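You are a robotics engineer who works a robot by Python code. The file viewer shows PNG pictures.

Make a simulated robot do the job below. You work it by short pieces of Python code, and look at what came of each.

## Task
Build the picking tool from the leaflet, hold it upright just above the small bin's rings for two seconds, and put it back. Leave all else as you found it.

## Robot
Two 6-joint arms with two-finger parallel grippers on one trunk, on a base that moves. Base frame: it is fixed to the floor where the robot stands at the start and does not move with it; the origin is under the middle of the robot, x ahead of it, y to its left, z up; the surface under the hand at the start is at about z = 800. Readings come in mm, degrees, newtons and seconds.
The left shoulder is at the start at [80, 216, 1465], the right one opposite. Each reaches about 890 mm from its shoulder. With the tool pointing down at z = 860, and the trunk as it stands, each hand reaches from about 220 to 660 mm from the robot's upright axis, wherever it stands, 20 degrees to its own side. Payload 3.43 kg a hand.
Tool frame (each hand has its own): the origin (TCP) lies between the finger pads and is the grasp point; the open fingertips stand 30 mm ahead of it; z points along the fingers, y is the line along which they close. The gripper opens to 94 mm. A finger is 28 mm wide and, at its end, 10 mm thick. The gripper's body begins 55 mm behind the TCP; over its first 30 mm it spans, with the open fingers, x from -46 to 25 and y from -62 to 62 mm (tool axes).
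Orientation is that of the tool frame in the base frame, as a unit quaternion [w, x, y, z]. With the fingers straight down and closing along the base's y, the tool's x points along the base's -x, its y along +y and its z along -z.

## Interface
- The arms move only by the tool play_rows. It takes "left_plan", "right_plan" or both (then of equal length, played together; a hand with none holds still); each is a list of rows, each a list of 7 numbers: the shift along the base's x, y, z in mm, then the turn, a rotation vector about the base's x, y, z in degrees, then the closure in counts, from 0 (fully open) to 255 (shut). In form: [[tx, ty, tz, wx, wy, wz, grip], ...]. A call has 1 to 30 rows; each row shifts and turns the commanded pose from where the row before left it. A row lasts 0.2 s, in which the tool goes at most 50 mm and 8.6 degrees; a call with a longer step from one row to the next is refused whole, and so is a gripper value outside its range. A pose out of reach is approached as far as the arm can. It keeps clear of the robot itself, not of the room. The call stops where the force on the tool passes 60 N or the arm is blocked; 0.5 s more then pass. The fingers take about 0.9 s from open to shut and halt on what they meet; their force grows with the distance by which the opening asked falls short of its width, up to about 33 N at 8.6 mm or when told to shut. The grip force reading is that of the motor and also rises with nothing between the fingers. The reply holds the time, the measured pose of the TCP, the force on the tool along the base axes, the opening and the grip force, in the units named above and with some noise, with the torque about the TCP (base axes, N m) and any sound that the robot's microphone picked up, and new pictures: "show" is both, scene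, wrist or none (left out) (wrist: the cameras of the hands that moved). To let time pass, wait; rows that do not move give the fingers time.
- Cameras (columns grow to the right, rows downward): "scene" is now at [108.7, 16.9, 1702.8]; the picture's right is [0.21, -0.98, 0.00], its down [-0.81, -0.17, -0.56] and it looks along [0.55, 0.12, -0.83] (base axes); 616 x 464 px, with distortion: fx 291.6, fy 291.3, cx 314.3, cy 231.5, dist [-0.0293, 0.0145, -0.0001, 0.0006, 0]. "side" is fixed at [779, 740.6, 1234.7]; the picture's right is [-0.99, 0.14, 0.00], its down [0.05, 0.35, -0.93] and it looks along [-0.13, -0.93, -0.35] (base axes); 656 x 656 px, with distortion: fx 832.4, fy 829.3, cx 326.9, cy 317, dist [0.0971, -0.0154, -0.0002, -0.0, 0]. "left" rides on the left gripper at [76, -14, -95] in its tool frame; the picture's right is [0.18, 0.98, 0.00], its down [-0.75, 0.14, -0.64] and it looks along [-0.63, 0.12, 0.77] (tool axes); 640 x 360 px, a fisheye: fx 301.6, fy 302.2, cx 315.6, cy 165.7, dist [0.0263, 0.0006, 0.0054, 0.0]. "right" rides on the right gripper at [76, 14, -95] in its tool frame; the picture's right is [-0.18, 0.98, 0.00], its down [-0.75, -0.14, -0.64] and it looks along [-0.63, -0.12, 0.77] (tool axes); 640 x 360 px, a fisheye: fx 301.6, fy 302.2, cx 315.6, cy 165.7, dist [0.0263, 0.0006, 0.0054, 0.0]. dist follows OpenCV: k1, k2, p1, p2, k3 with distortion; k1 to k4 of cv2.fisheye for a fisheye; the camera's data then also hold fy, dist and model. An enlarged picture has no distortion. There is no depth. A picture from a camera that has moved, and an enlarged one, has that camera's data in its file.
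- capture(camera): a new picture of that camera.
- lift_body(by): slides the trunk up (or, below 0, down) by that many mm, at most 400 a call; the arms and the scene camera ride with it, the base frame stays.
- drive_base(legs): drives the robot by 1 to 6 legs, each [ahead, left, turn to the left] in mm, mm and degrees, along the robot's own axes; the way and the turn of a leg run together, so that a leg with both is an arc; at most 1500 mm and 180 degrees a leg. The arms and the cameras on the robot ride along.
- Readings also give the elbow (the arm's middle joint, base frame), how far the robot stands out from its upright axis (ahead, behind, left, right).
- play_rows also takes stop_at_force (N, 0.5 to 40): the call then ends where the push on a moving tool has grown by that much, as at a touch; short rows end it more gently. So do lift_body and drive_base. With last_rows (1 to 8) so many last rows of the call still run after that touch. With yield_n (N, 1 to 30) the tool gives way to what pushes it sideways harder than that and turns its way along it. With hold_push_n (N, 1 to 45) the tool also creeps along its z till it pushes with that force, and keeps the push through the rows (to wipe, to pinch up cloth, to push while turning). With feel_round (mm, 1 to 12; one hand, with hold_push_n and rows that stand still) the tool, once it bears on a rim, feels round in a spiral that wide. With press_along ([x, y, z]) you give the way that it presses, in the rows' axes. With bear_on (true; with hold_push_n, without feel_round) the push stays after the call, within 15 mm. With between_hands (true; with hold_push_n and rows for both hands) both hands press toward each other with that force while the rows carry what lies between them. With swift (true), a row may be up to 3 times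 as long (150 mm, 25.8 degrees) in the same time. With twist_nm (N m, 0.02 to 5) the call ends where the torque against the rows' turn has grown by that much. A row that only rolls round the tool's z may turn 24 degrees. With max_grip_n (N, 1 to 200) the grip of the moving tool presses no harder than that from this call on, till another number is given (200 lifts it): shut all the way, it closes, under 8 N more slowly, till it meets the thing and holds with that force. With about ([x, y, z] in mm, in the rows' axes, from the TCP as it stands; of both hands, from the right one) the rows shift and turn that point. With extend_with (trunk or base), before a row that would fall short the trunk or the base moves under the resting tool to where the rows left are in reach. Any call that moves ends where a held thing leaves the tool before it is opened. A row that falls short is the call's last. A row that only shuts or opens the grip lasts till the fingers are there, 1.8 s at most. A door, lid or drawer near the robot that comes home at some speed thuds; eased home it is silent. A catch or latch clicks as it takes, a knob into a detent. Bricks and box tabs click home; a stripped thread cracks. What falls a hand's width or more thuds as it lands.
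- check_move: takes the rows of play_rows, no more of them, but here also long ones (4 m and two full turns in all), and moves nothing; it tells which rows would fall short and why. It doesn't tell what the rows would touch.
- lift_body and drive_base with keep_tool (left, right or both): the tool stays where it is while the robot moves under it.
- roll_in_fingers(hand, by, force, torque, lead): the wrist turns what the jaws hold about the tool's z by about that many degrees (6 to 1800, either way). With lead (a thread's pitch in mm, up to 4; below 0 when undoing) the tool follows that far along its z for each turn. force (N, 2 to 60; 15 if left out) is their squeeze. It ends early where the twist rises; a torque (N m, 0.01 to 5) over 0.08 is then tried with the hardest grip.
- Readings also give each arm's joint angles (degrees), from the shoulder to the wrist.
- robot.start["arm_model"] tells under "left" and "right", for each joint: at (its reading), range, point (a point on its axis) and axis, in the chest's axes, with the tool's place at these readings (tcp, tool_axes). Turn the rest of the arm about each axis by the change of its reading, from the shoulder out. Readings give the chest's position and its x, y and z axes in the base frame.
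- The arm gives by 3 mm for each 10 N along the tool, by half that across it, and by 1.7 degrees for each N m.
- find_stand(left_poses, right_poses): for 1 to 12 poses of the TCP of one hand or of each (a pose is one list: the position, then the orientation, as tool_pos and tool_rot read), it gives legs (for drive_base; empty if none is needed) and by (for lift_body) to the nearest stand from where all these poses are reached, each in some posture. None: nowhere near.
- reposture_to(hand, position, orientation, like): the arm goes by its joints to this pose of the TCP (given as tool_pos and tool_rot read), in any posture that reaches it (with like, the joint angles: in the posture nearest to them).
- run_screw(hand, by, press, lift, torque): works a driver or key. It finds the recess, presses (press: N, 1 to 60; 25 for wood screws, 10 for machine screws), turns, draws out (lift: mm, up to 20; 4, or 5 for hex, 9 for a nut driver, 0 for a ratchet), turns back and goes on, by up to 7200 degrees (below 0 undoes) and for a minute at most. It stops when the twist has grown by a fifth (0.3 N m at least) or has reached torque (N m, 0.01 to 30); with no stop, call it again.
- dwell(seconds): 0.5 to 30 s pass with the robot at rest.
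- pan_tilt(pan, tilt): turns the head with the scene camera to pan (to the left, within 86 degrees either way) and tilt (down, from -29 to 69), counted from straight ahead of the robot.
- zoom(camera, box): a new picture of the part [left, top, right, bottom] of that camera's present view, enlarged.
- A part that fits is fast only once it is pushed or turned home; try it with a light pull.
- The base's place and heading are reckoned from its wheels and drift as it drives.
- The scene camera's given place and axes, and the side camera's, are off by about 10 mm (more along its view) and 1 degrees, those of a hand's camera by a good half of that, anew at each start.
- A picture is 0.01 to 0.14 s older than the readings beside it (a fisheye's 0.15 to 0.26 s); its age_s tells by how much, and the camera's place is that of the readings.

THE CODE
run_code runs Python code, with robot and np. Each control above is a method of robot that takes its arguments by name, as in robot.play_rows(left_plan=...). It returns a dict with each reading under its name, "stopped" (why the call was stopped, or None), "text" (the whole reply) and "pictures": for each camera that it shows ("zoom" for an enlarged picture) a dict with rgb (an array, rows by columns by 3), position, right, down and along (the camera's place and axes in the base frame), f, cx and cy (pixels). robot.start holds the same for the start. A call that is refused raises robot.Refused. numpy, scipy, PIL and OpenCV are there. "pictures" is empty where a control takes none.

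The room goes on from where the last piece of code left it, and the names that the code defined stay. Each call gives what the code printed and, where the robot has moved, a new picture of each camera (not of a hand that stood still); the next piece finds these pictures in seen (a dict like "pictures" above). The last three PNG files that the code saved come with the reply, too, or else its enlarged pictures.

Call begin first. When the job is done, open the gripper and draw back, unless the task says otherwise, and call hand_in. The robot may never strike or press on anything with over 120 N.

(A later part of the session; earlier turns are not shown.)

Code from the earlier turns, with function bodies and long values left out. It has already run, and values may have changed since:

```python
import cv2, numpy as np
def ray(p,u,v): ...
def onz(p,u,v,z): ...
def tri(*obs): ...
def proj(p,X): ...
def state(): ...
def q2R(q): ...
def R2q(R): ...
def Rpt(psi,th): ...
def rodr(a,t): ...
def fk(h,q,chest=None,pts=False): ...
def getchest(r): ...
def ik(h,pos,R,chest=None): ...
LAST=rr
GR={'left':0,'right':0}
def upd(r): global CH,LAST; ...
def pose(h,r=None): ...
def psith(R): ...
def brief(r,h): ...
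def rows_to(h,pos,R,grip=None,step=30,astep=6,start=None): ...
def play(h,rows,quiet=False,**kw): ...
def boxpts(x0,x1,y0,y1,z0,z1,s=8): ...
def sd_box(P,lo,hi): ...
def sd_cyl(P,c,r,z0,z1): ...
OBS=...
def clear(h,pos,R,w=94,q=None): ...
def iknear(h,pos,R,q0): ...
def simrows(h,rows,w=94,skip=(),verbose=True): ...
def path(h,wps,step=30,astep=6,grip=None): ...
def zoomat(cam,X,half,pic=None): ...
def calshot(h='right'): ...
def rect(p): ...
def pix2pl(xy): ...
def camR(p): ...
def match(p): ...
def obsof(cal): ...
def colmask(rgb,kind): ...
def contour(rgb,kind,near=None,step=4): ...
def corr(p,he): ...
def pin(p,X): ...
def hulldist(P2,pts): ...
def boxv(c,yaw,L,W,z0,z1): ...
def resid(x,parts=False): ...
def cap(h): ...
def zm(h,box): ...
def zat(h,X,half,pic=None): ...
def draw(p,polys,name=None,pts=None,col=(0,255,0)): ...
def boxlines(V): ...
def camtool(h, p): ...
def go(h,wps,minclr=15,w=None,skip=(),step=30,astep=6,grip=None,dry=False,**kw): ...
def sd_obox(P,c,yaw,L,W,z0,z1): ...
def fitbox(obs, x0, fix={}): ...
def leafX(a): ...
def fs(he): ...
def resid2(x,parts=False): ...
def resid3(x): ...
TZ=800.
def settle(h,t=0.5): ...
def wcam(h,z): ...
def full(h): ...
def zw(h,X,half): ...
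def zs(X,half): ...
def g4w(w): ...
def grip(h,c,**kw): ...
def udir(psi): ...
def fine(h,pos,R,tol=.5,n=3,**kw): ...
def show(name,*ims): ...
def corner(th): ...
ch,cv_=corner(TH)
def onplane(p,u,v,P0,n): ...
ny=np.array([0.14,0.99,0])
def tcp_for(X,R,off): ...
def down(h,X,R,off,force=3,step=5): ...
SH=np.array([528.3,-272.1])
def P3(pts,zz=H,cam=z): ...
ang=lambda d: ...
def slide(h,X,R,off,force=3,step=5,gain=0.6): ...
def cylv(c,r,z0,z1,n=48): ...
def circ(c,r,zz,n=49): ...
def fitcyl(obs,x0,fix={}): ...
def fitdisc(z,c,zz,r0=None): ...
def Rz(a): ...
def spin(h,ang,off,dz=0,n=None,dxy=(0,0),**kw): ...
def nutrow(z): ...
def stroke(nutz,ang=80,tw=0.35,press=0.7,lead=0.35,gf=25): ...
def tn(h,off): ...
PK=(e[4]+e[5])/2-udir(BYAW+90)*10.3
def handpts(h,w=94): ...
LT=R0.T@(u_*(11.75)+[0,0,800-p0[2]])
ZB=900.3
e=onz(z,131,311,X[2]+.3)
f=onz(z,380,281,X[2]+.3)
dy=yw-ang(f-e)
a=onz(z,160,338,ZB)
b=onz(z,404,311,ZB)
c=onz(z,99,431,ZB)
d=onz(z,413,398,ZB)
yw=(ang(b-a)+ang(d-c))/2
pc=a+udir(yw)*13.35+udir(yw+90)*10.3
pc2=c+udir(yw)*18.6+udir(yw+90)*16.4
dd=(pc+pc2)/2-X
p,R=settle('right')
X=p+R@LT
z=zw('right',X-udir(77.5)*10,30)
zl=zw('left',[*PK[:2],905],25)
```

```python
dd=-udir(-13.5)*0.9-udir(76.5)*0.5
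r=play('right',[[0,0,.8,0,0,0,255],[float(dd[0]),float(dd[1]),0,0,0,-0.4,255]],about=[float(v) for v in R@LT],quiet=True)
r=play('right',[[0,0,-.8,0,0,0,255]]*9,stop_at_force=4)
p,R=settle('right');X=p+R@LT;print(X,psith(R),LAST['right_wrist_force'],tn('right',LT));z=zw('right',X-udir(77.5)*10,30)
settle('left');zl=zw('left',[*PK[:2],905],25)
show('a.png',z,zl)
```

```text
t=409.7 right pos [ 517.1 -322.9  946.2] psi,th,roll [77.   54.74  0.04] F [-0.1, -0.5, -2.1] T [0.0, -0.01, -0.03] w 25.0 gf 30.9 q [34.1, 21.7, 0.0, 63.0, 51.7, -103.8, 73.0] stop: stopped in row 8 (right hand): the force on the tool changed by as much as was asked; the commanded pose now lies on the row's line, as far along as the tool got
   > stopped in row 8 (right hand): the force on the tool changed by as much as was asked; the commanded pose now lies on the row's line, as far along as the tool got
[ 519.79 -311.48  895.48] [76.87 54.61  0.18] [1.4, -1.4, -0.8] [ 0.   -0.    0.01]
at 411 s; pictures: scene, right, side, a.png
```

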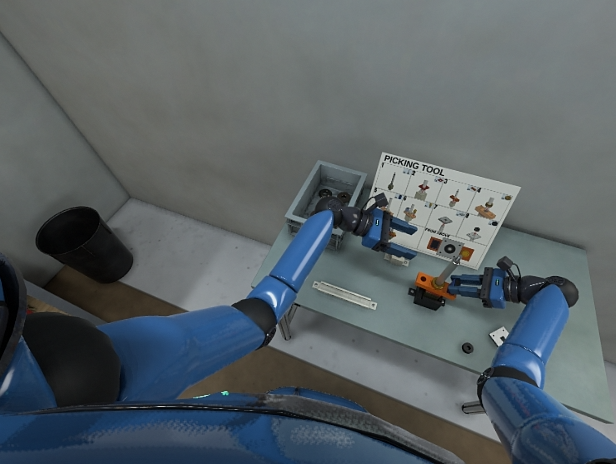

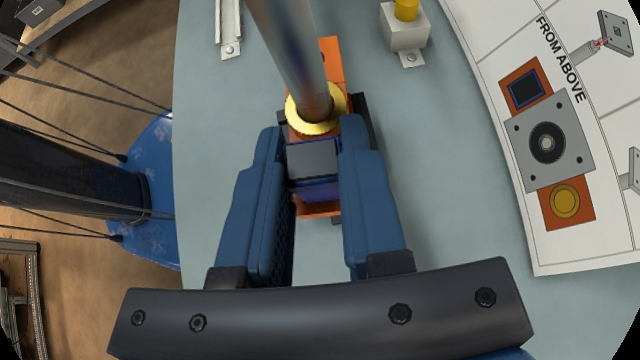

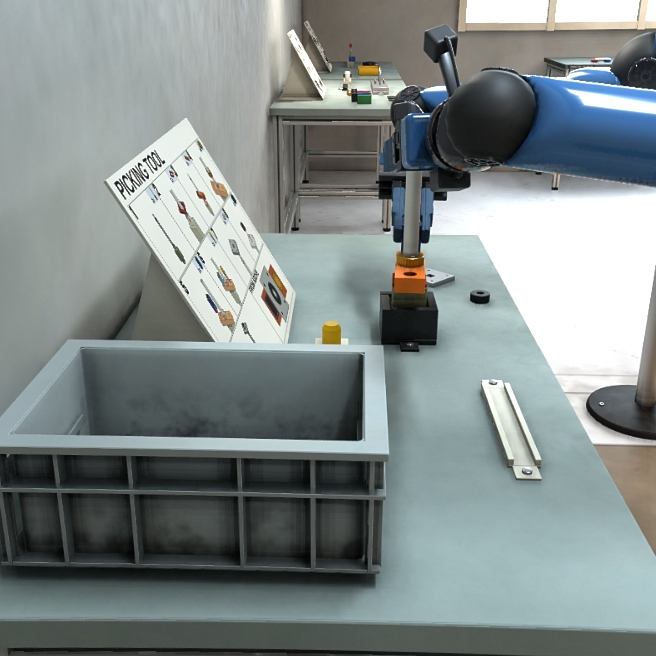

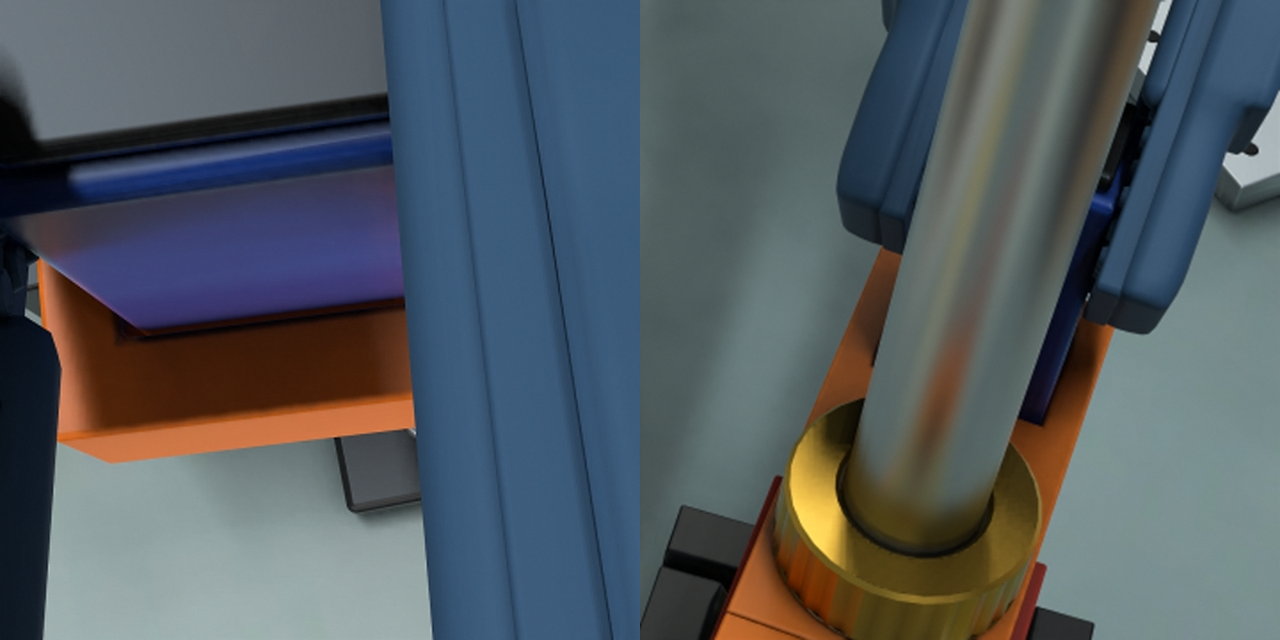

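```python
def push(h,off,step=1.0,nmax=20,fmax=20,zmin=0,lat=0.0):
    for i in range(nmax):
        F=np.array(LAST.get(h+'_mean force',LAST[h+'_wrist_force']))
        dxy=np.clip(F[:2]*lat,-.4,.4)
        r=play(h,[[float(dxy[0]),float(dxy[1]),-step,0,0,0,GR[h]]]+[[0,0,0,0,0,0,GR[h]]]*3,quiet=True)
        p,R=pose(h);X=p+R@off;F=np.array(r.get(h+'_mean force',r[h+'_wrist_force']))
        ex=[l for l in r['text'].split('\n') if not any(l.startswith(k) for k in ['time_s','left_','right_','trunk travel','robot x','stands out','chest ','head pan','right joints allow','left joints allow'])]
        print(X,psith(R),'F',F,'T',tn(h,off),r[h+'_grip_width'],ex)
        if F[2]>fmax or X[2]<zmin or r['stopped']: break
    return r
r=push('right',LT,nmax=20,fmax=16,zmin=882,lat=0.06)
p,R=settle('right');X=p+R@LT;z=zw('right',X+[0,0,20],50)
settle('left');zl=zw('left',[*PK[:2],905],30)
show('a.png',z,zl)
```

```text
[ 519.74 -311.44  894.92] [76.85 54.77  0.32] F [ 1.89 -1.37  2.71] T [ 0.02  0.   -0.01] 25.0 []
[ 520.   -311.6   894.69] [76.78 54.59  0.31] F [ 0.78 -1.44  3.2 ] T [ 0.03 -0.    0.02] 25.0 []
[ 519.78 -311.49  893.83] [76.85 54.79  0.14] F [-0.01 -0.82  2.38] T [-0.04  0.01 -0.02] 25.0 []
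[ 518.56 -311.1   892.81] [76.88 54.69  0.26] F [ 2.32 -1.52  2.28] T [-0.03  0.03  0.01] 25.0 []
[ 519.65 -312.02  891.74] [77.03 54.86  0.13] F [1.78 0.09 2.59] T [ 0.01 -0.04 -0.01] 25.0 []
[ 519.6  -312.13  891.45] [76.96 54.88  0.27] F [1.93 0.33 3.66] T [0.02 0.06 0.03] 25.0 []
[ 519.66 -312.21  891.43] [76.91 54.81  0.35] F [2.32 0.27 3.52] T [0.05 0.03 0.01] 25.0 []
[ 519.48 -311.88  890.76] [76.92 54.96  0.34] F [2.02 0.35 5.4 ] T [0.04 0.05 0.01] 25.0 []
[ 518.8  -311.73  889.65] [76.96 54.88  0.27] F [1.11 0.26 7.5 ] T [0.03 0.03 0.02] 25.0 []
[ 519.03 -311.52  889.32] [77.07 54.76  0.25] F [-0.41 -1.28  8.23] T [ 0.03 -0.03  0.03] 25.0 []
[ 518.93 -311.76  889.16] [77.   54.94  0.19] F [ 0.25 -0.64  8.83] T [-0.05 -0.02  0.01] 25.0 []
[ 520.36 -311.33  889.37] [77.06 54.98  0.23] F [-0.37 -0.8  10.3 ] T [ 0.05 -0.01  0.02] 25.0 []
[ 519.62 -312.98  885.9 ] [76.96 54.68  0.12] F [-0.97 -1.    8.24] T [ 0.02 -0.03 -0.03] 25.0 []
[ 519.56 -313.33  885.54] [76.81 54.87  0.2 ] F [-0.07 -0.99  8.57] T [0.01 0.03 0.01] 25.0 ['heard: snap']
[ 518.93 -313.16  883.86] [77.   54.94  0.19] F [ 0.4  -0.4   9.17] T [-0.    0.03  0.03] 25.0 []
[ 518.93 -313.26  883.86] [77.   54.94  0.19] F [ 0.02 -0.19  8.69] T [0.03 0.01 0.03] 25.0 []
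[ 518.83 -313.27  883.68] [77.03 55.06  0.29] F [-0.08 -0.95 11.1 ] T [ 0.09 -0.04  0.04] 25.0 []
[ 519.   -313.43  883.61] [77.11 55.19  0.13] F [-1.26 -1.38 15.84] T [0.12 0.02 0.02] 25.0 []
[ 520.27 -313.11  884.72] [77.1  55.24  0.31] F [-0.53 -1.02 15.34] T [ 0.14 -0.01  0.07] 25.0 []
[ 520.25 -313.27  884.57] [77.09 55.45  0.47] F [-0.1 -0.4 17.6] T [0.18 0.04 0.06] 25.0 []
at 430 s; pictures: scene, right, side, a.png
```

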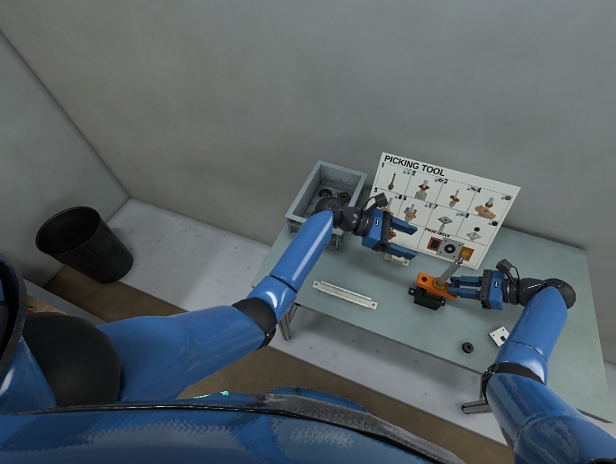

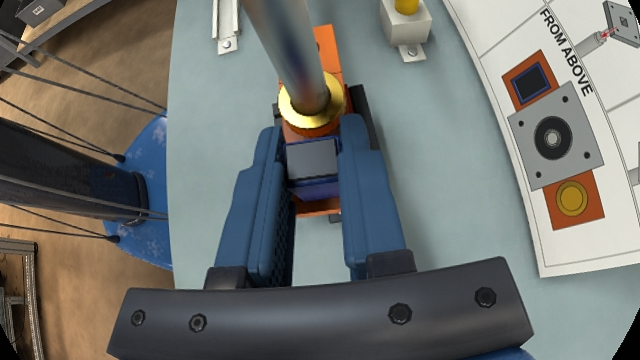

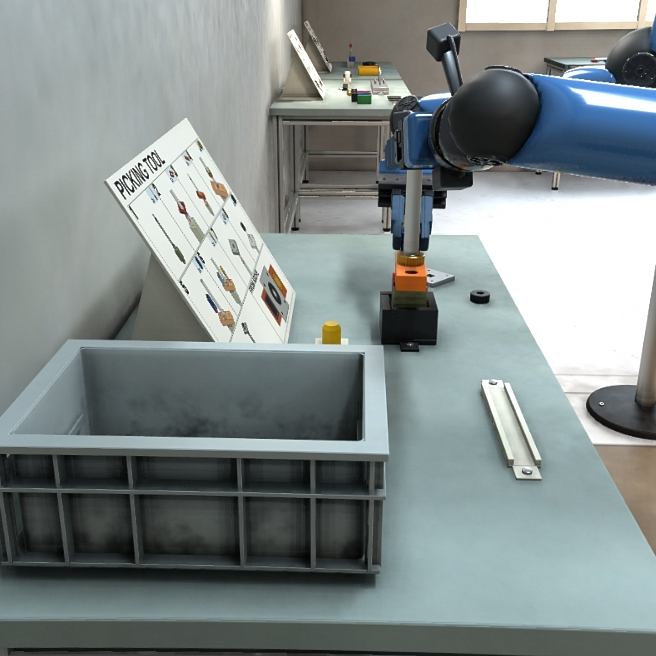

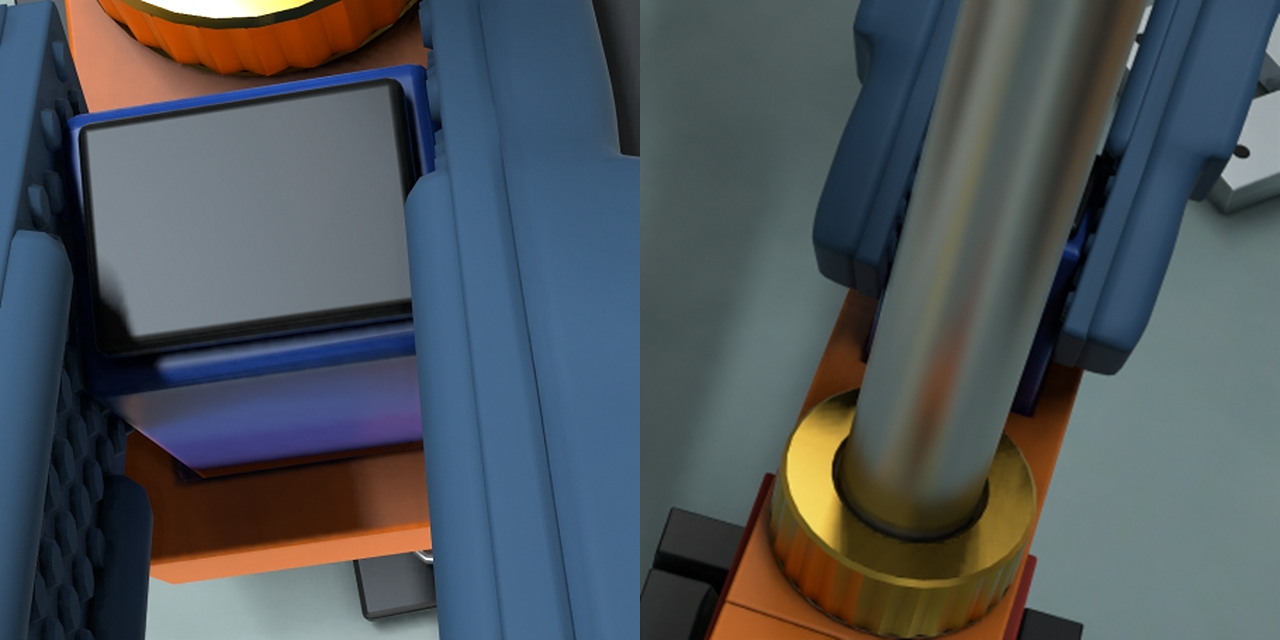

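```python
for i in range(10):
    r=play('right',[[0,0,1,0,0,0,255]]+[[0,0,0,0,0,0,255]]*3,quiet=True);p,R=pose('right');F=r['right_mean force'];print(p+R@LT,F)
    if F[2]<-2: break
r=play('right',[[0,0,-.7,0,0,0,255]],quiet=True)
r=grip('right',g4w(50))
p,R=pose('right')
r=play('right',rows_to('right',p-udir(77)*50+[0,0,20],R,step=10))
settle('right');settle('left')
show('a.png',zw('right',[*PK[:2],915],70),zw('left',[*SH,905],45))
```

```text
[ 520.15 -313.47  884.57] [-0.3, -0.8, 14.81]
[ 520.05 -313.36  884.54] [0.24, -0.52, 13.11]
[ 520.05 -313.36  884.54] [0.2, -0.63, 13.15]
[ 520.43 -313.06  884.66] [-0.57, -0.75, 8.85]
[ 519.47 -313.25  884.03] [0.28, -0.78, 6.96]
[ 519.63 -313.06  884.16] [0.17, -0.15, 4.83]
[ 519.56 -311.23  886.14] [0.6, 0.02, 4.81]
[ 519.46 -311.13  886.24] [2.2, 0.27, 1.75]
[ 519.36 -311.03  886.34] [2.64, 0.8, -1.12]
[ 519.34 -310.95  886.59] [1.99, 1.33, -3.71]
t=440.2 right pos [ 516.2 -324.   936.6] psi,th,roll [76.86 54.73 -0.04] F [-0.2, -0.5, -0.6] T [0.0, 0.02, 0.02] w 50.6 gf 0.0 q [34.3, 22.2, 0.0, 60.4, 51.4, -102.6, 71.3] stop: None
t=441.9 right pos [ 504.4 -373.   956.4] psi,th,roll [77.   54.74  0.04] F [0.4, -0.1, 0.3] T [-0.02, -0.02, -0.05] w 50.6 gf 0.1 q [39.7, 25.5, 0.0, 58.8, 50.2, -107.8, 69.2] stop: None
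at 443 s; pictures: scene, right, side, a.png
```

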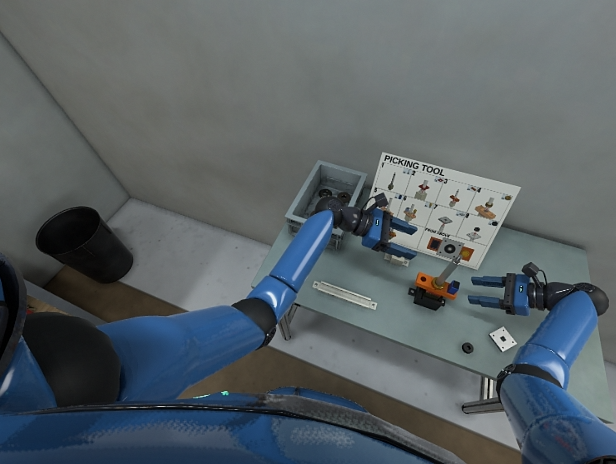

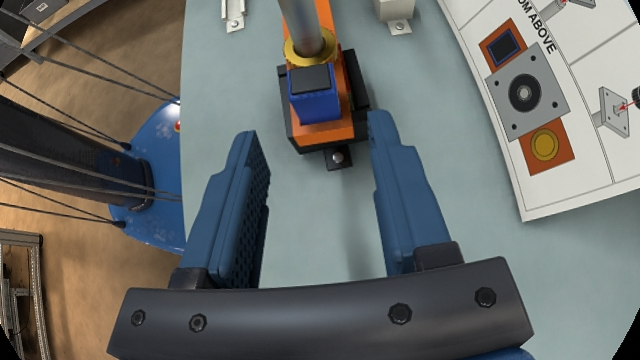

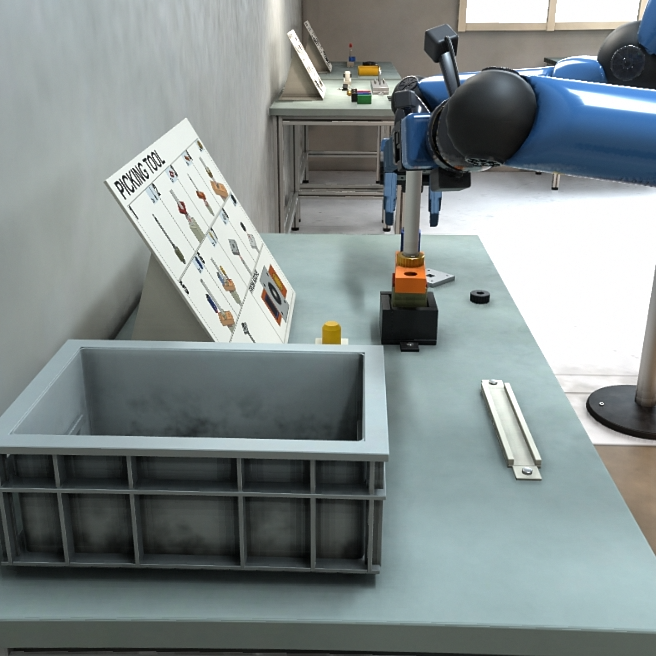

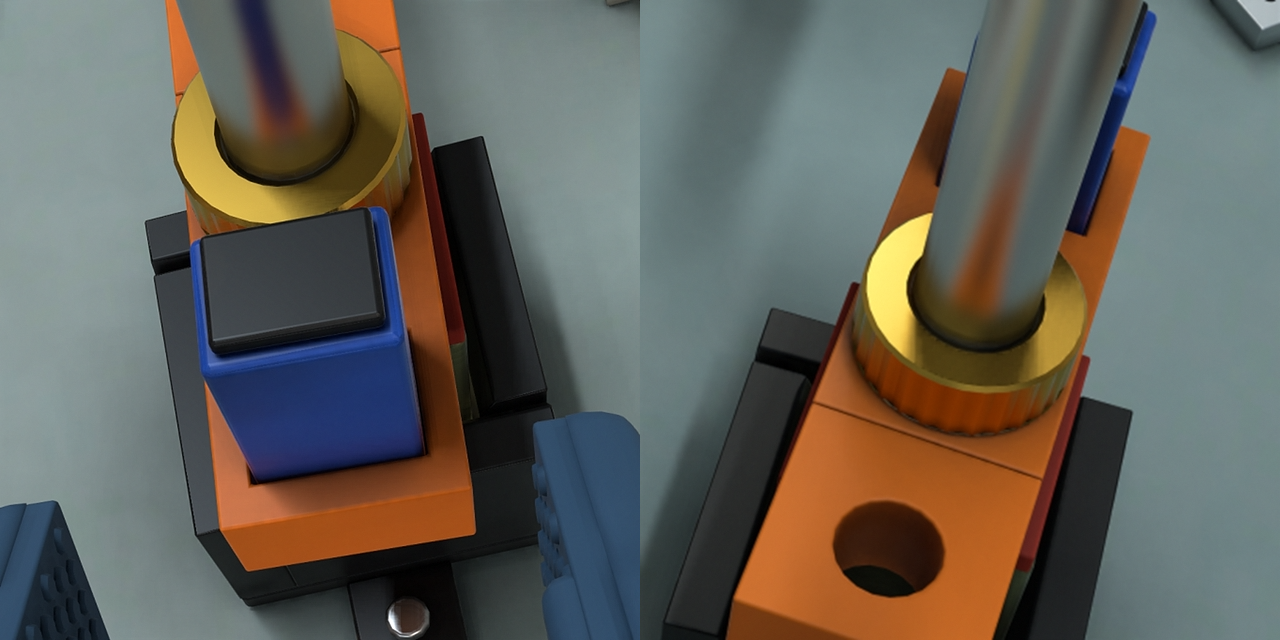

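```python
zr=zw('right',[*PK[:2],915],70)
a=onz(zr,249,484,900.3);b=onz(zr,425,455,900.3);n_=udir(ang(b-a)+90)
print('block top edge',onplane(zr,208,372,a+n_*.3,n_),onplane(zr,406,340,a+n_*.3,n_),a,b,ang(b-a))
OBS['blue']=lambda P:sd_obox(P,[519.6,-311.3],-13,27,21,890,937)
r=go('right',[([480,-400,1000],Rpt(60,55)),([450,-400,1090],Rpt(45,62))],minclr=20)
if r:
    r=upd(robot.lift_body(by=-90));brief(r,'left');brief(r,'right')
    r=go('left',[([605,-150,975],Rpt(-70,55))],minclr=20)
    p,R=settle('left');settle('right')
    zl=zw('left',[640,-195,850],50);zr=zw('right',[640,-195,850],30);z3=zs([640,-195,850],30)
    show('a.png',zl,zr,z3)
```

```text
block top edge [ 505.82 -319.87  934.98] [ 529.71 -325.34  934.29] [ 503.81 -319.72  900.3 ] [ 529.62 -325.63  900.3 ] -12.896281281176863
  sim: margin 7 err 0.0 maxdq 8 endq [  52    8    0  104   66 -106  107] [(('fing', 'blue'), 42), (('fing', 'bar'), 57), (('fing', 'shaft'), 74), (('fing', 'stand'), 97)]
t=444.9 right pos [ 451.9 -400.9 1090.5] psi,th,roll [45.4  61.85  0.03] F [-0.2, -1.1, 0.2] T [0.01, 0.03, -0.02] w 50.6 gf 0.0 q [52.1, 8.4, 0.0, 103.9, 65.9, -106.5, 106.9] stop: None
t=446.6 left pos [ 548.1 -131.4  979.5] psi,th,roll [-89.89  71.81  -0.02] F [-0.4, 0.3, 0.6] T [-0.03, -0.02, 0.0] w 65.5 gf 0.1 q [-18.0, 22.3, 0.0, 74.1, 69.2, -75.0, 102.0] stop: None
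t=446.6 right pos [ 451.2 -400.6 1002.3] psi,th,roll [45.4  61.85  0.03] F [0.1, 0.3, 0.3] T [0.03, 0.03, -0.01] w 50.6 gf 0.1 q [52.1, 8.4, 0.0, 103.7, 65.8, -106.5, 106.7] stop: None
  sim: margin 43 err 0.0 maxdq 6 endq [-24  26   0  76  41 -65 129] [(('fing', 'bar'), 61), (('back', 'bin'), 74), (('fing', 'pinholder'), 76), (('fing', 'shaft'), 78)]
t=448.5 left pos [ 603.5 -150.9  974.9] psi,th,roll [-70.    55.18   0.07] F [-0.2, 0.3, -0.4] T [-0.04, 0.0, -0.01] w 65.5 gf 0.0 q [-24.0, 26.1, 0.0, 76.9, 40.8, -64.7, 129.1] stop: None
at 450 s; pictures: scene, right, left, side, a.png
```

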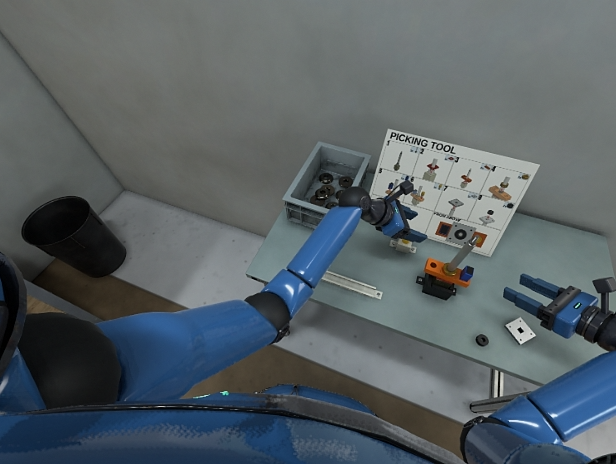

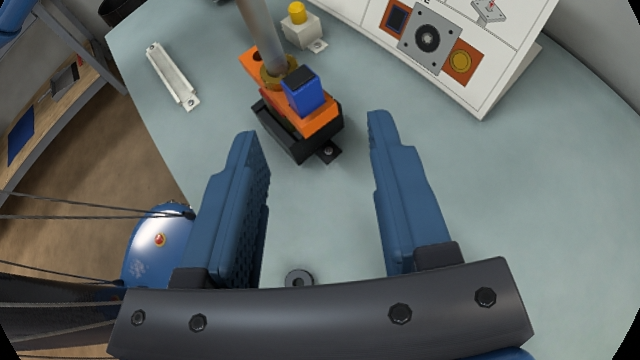

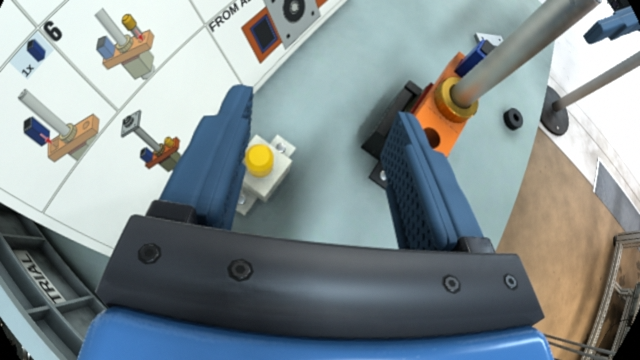

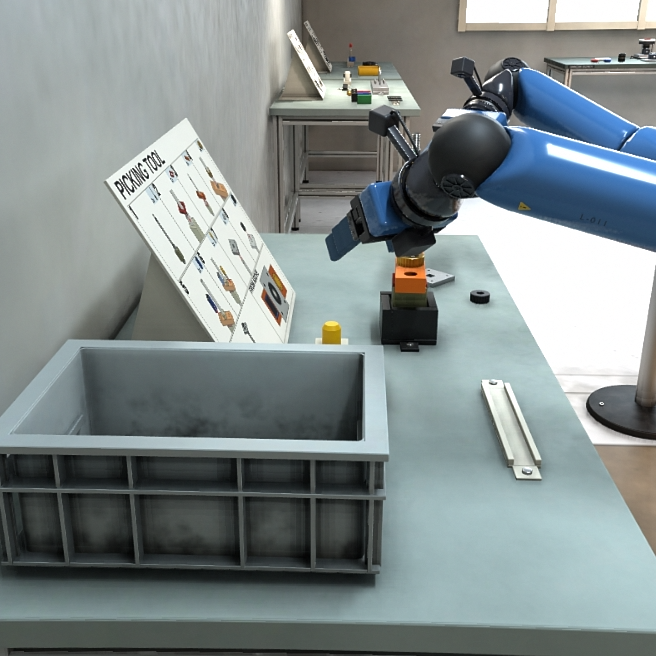

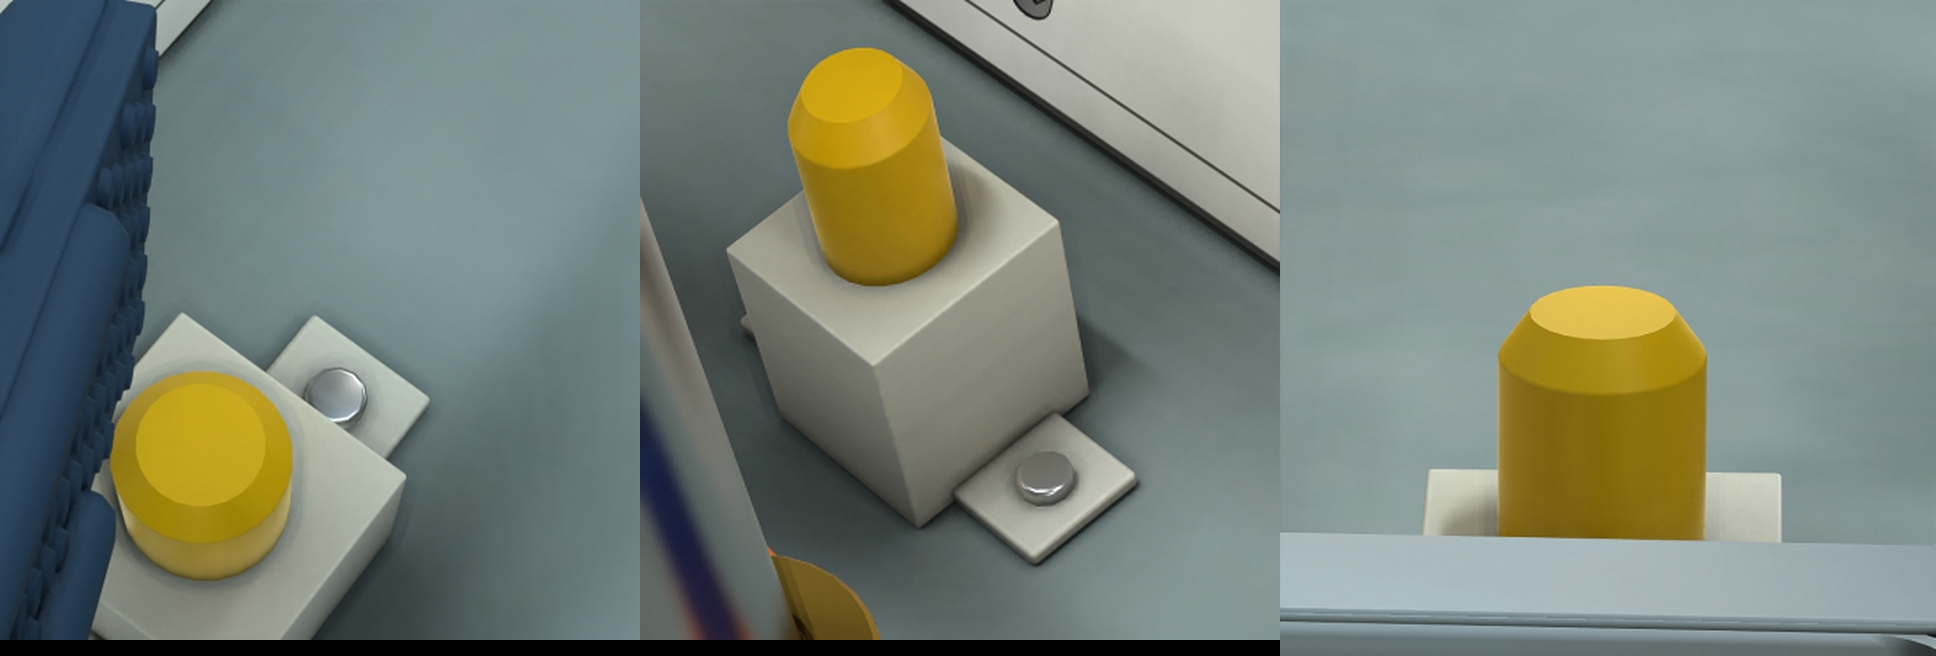

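```python
pt=tri((zl,201,444),(zr,211,85),(z3,322,312));print(pt)
hc=tri((zl,405,476),(zr,233,364),(z3,501,474));print(hc,tri((zl,183,314),(zr,418,221),(z3,150,470)))
print('dia',np.linalg.norm(onplane(z3,218,400,pt[0],ny)-onplane(z3,426,400,pt[0],ny)),onplane(z3,218,357,pt[0],ny))
PIN=pt[0][:2];HZ=hc[0][2];PZ=pt[0][2]
OBS['pinholder']=lambda P:sd_obox(P,PIN,-9.5,40,40,TZ,HZ)
for psi in(-60,-70,-80):
    Rn=Rpt(psi,55);PN=np.r_[PIN,HZ+5+cv_]-udir(psi)*(ch-1)
    go('left',[(PN+[0,0,40],Rn),(PN,Rn),(PN+[0,0,60],Rn)],w=45,minclr=3,dry=True)
```

```text
(array([ 645.82, -169.5 ,  863.11]), array([0.11, 0.91, 0.89]))
(array([ 623.33, -185.71,  835.98]), array([0.1 , 1.03, 0.95])) (array([ 661.97, -192.09,  835.98]), array([0.18, 1.1 , 0.92]))
dia 22.678869300527847 [ 656.27 -170.98  857.27]
  sim: margin 40 err 0.0 maxdq 8 endq [-25  29   0  64  37 -50 132] [(('fing', 'pinholder'), 5), (('back', 'bin'), 34), (('fing', 'leaflet'), 41), (('fing', 'table'), 41)]
  sim: margin 37 err 0.0 maxdq 10 endq [-23  33   0  57  46 -56 118] [(('fing', 'pinholder'), 5), (('back', 'bin'), 17), (('arm', 'bin'), 23), (('fing', 'leaflet'), 38)]
  sim: margin 10 err 2.1 maxdq 23 endq [-21  39   0  46  53 -62 105] [(('fing', 'pinholder'), 5), (('back', 'bin'), 12), (('arm', 'bin'), 13), (('fing', 'leaflet'), 36)]
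NOT MOVED
at 450 s; pictures: scene, side
```

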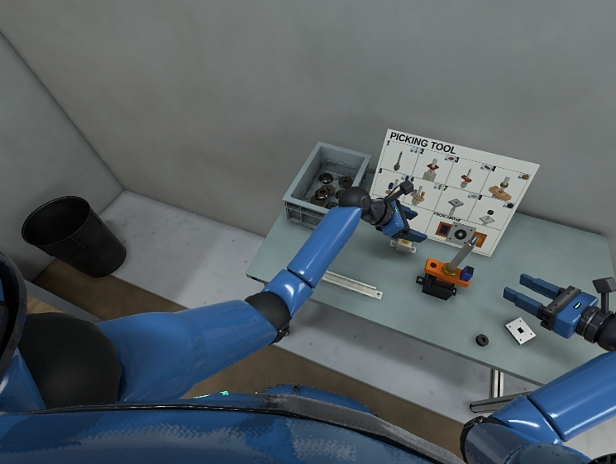

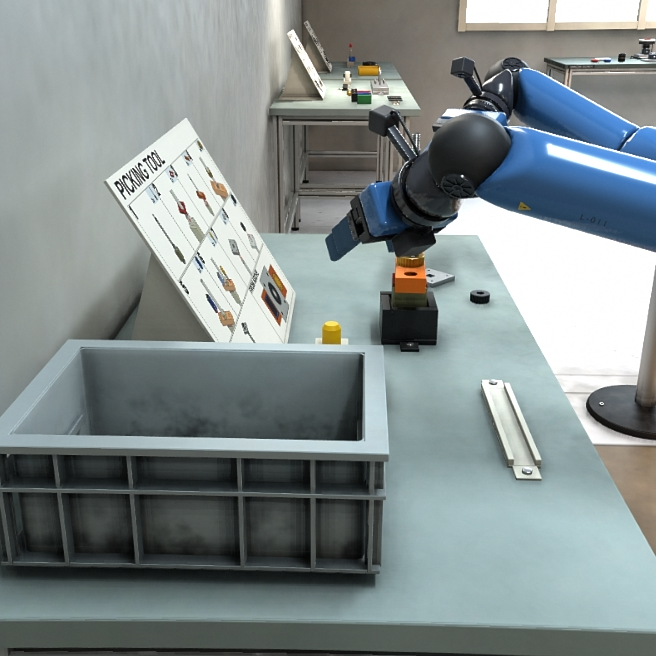

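```python
psi=-60;Rn=Rpt(psi,55);PN=np.r_[PIN,HZ+3.5+cv_]-udir(psi)*(ch-1)
grip('left',g4w(45))
r=go('left',[(PN+[0,0,40],Rn)],w=45,minclr=10)
p,R=settle('left')
r=play('left',rows_to('left',PN+[0,0,2],Rn,start=(p,R),step=5),stop_at_force=3)
p,R=settle('left');print(p-PN,psith(R));z=zw('left',[*PIN,855],50)
show('a.png',draw(z,[circ(PIN,11.4,857.3),circ(PIN,8,863)]))
```

```text
t=450.9 left pos [ 603.5 -149.2  974.5] psi,th,roll [-70.08  55.15   0.02] F [-1.0, 0.4, 0.2] T [0.0, -0.01, 0.02] w 44.7 gf 0.1 q [-23.9, 26.1, 0.0, 76.8, 40.9, -64.7, 129.0] stop: None
  sim: margin 43 err 0.0 maxdq 6 endq [-25  29   0  60  40 -47 129] [(('fing', 'pinholder'), 43), (('back', 'bin'), 54), (('fing', 'bar'), 56), (('fing', 'leaflet'), 59)]
t=452.0 left pos [ 636.6 -155.8  906.7] psi,th,roll [-59.96  54.91  -0.2 ] F [0.2, 0.6, 0.1] T [0.0, 0.0, 0.02] w 44.7 gf 0.0 q [-25.6, 28.9, 0.0, 60.1, 39.2, -46.7, 129.2] stop: None
t=454.4 left pos [ 641.4 -156.9  872.3] psi,th,roll [-59.99  54.73   0.32] F [-0.4, -0.6, -0.7] T [0.0, 0.0, -0.04] w 44.7 gf 0.0 q [-25.4, 31.4, 0.0, 49.7, 44.9, -41.1, 121.6] stop: None
[ 3.47 -0.37  3.36] [-59.87  54.71   0.19]
at 455 s; pictures: scene, left, side, a.png
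```

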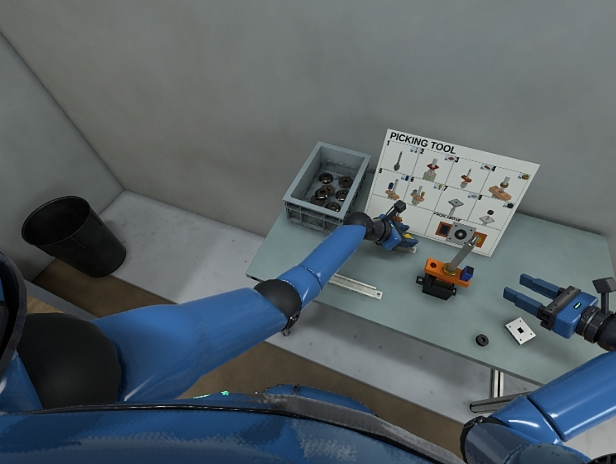

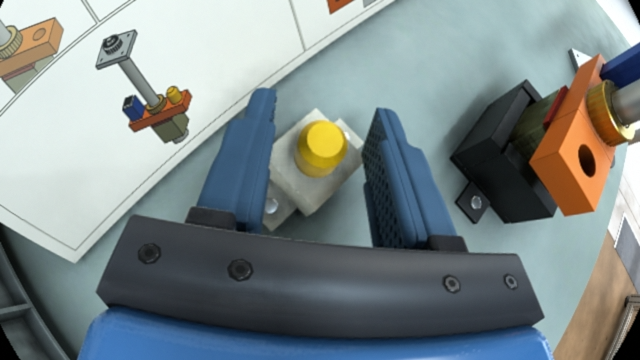

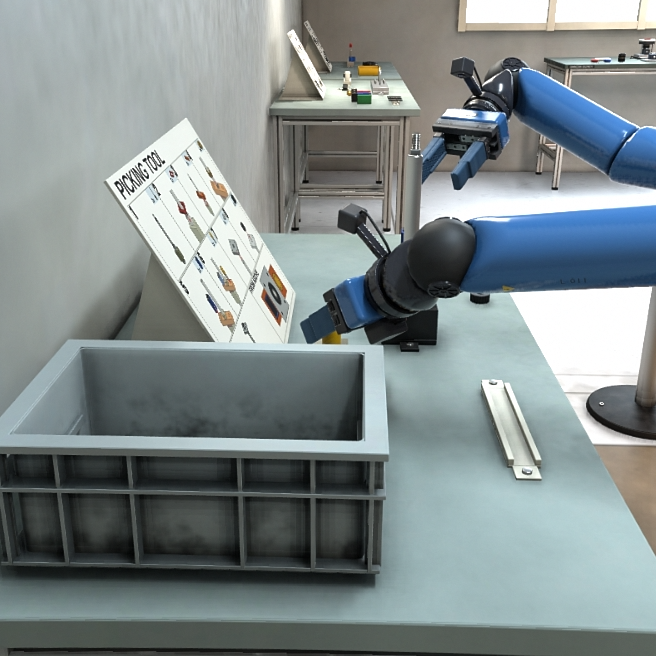

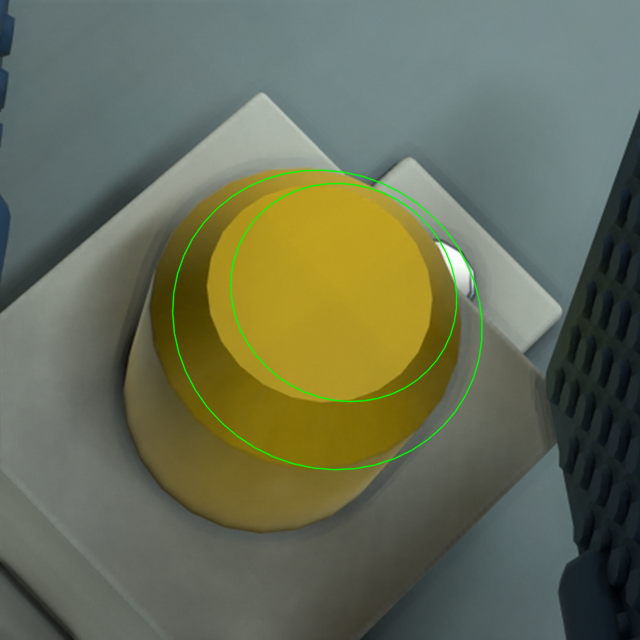

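```python
t=onz(z,320,292,863);d=np.r_[t[:2],HZ+3.5+cv_]-udir(psi)*(ch-1)-p;print(t,d)
r=play('left',[[*map(float,d/2),0,0,0,GR['left']]]*2,stop_at_force=3,quiet=True)
r=grip('left',255,max_grip_n=7)
r=grip('left',255,max_grip_n=200)
p0,R0=settle('left');z0=zw('left',[*PIN,855],50)
r=play('left',[[0,0,2,0,0,0,255]]*25,stop_at_force=8)
p,R=settle('left');X=p+R@(R0.T@(np.r_[PIN,836]-p0));z=zw('left',X+[0,0,19],50);settle('right');zr=zw('right',X,30)
show('a.png',z0,z,zr)
```

```text
[ 647.08 -168.31  863.  ] [-2.21  1.55 -3.36]
t=458.4 left pos [ 638.8 -153.9  868.7] psi,th,roll [-59.83  55.15   0.32] F [0.5, 0.4, 0.6] T [0.04, 0.01, 0.0] w 22.5 gf 4.8 q [-25.3, 30.6, 0.0, 50.3, 45.6, -41.0, 121.2] stop: None
t=459.3 left pos [ 638.9 -154.   868.7] psi,th,roll [-59.83  55.15   0.32] F [0.0, 0.5, 0.2] T [-0.01, 0.01, -0.02] w 21.4 gf 30.3 q [-25.3, 30.7, 0.0, 50.2, 45.6, -41.0, 121.1] stop: None
t=465.3 left pos [ 637.2 -153.8  918.5] psi,th,roll [-60.02  55.     0.46] F [0.1, -0.1, 0.0] T [-0.02, 0.01, 0.01] w 21.4 gf 30.3 q [-25.3, 28.5, 0.0, 62.7, 38.6, -48.7, 131.0] stop: None
at 466 s; pictures: scene, left, side, a.png
```

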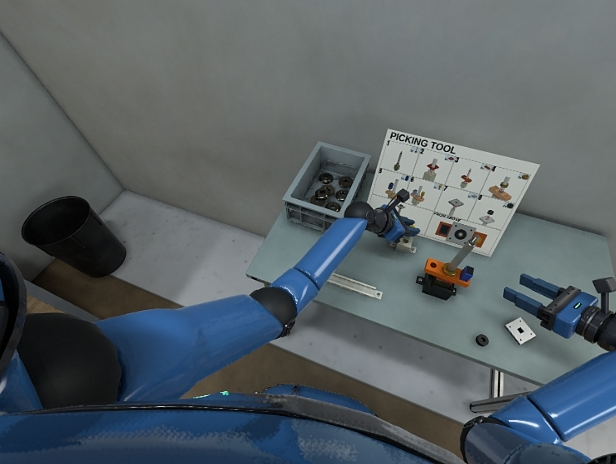

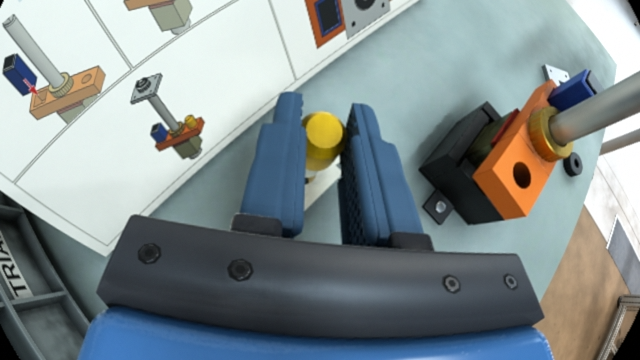

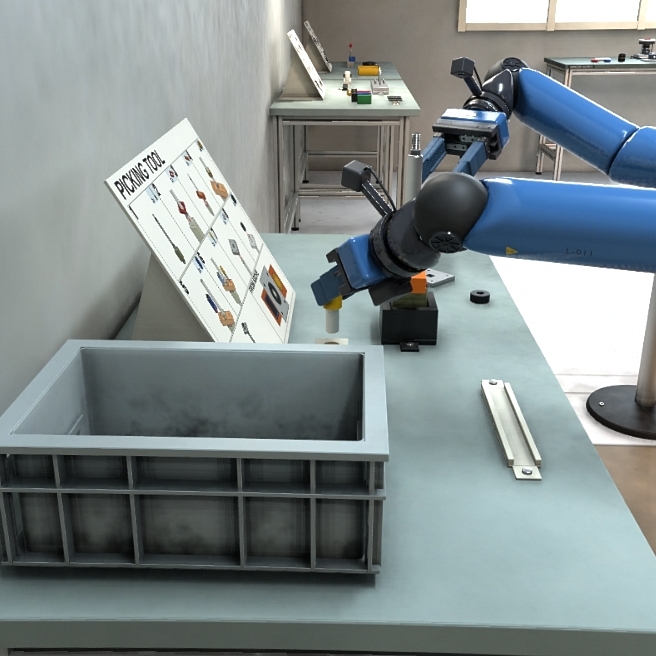

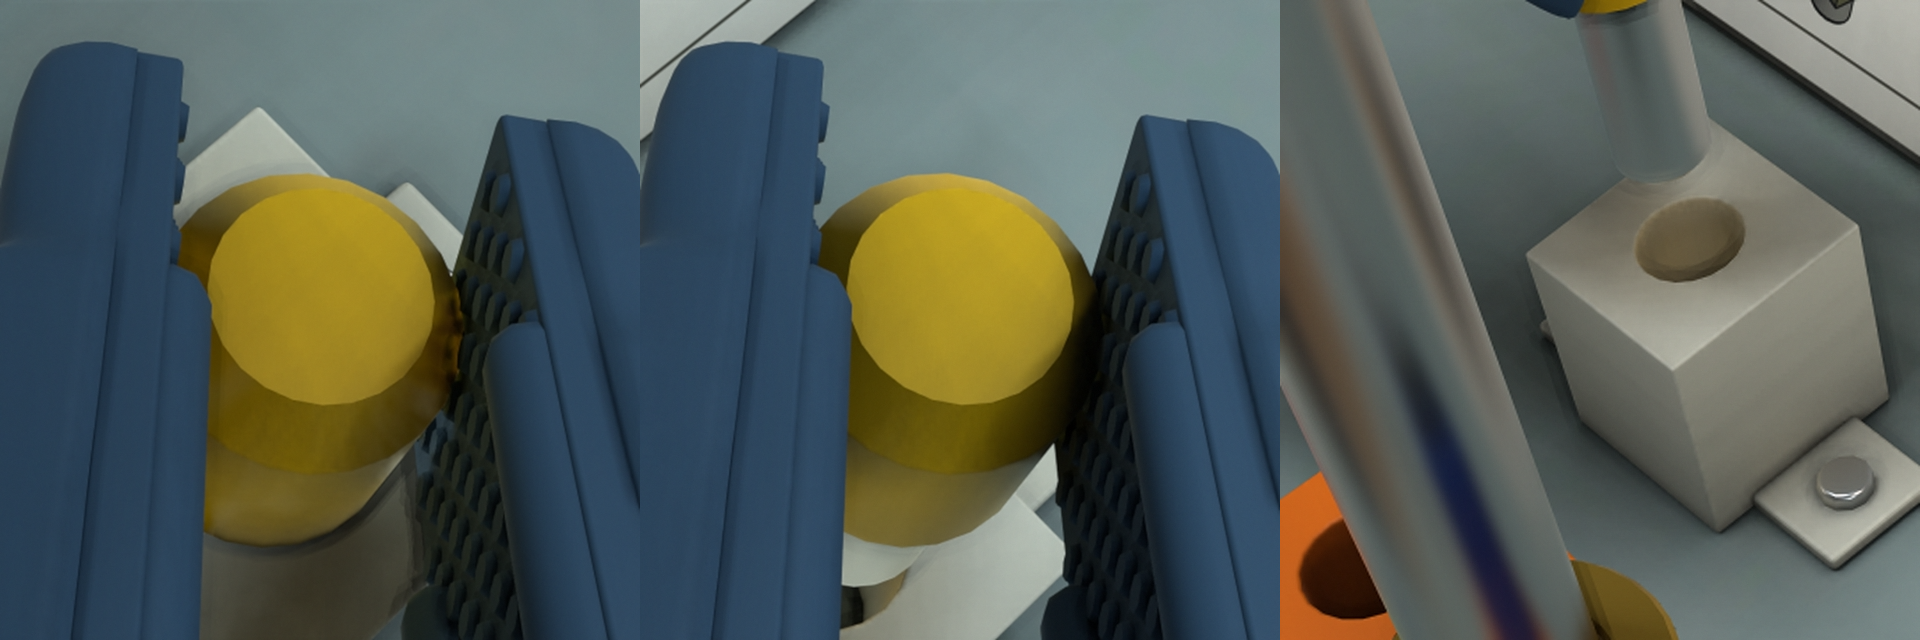

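```python
t=onz(z0,321,295,863);HT=R0.T@(np.r_[t[:2],836]-p0);print(t,HT)
X=p+R@HT;z3=zs(X-[0,0,10],30)
show('b.png',draw(z3,[circ(X,8,X[2]),circ(X,8,X[2]-30),circ(X,11.3,X[2])]))
PT=R0.T@(np.r_[t[:2],806]-p0)
Rp=Rz(-78-psith(R0)[0])@R0
RH=np.array([539,-231.8])
r=go('left',[(p+[0,0,70],R0),(tcp_for([*RH,925],Rp,PT)-udir(-78)*15,Rp),(tcp_for([*RH,920],Rp,PT),Rp)],minclr=8,step=12,astep=3)
if r:
    p,R=settle('left');X=p+R@PT;print(X);settle('right')
    zl=zw('left',X-[0,0,10],50);z3=zs(X-[0,0,8],30)
    show('a.png',draw(zl,[circ(X,8.5,900.3)]),draw(z3,[circ(X,8.5,900.3),circ(X,8,X[2])]))
```

```text
[ 646.48 -168.18  863.  ] [-17.45  -0.22  31.55]
  sim: margin 32 err 0.0 maxdq 2 endq [-32  24   0  81  40 -66 131] [(('fing', 'shaft'), 11), (('fing', 'bar'), 44), (('fing', 'blue'), 61), (('fing', 'stand'), 62)]
t=470.4 left pos [ 537.1 -216.3  981.4] psi,th,roll [-77.91  54.76   0.14] F [0.5, -1.0, -0.2] T [0.0, 0.01, -0.01] w 21.5 gf 29.5 q [-32.6, 24.6, 0.0, 80.7, 39.6, -66.5, 131.5] stop: None
[ 539.89 -232.4   918.81]
at 471 s; pictures: scene, left, side, b.png, a.png
```

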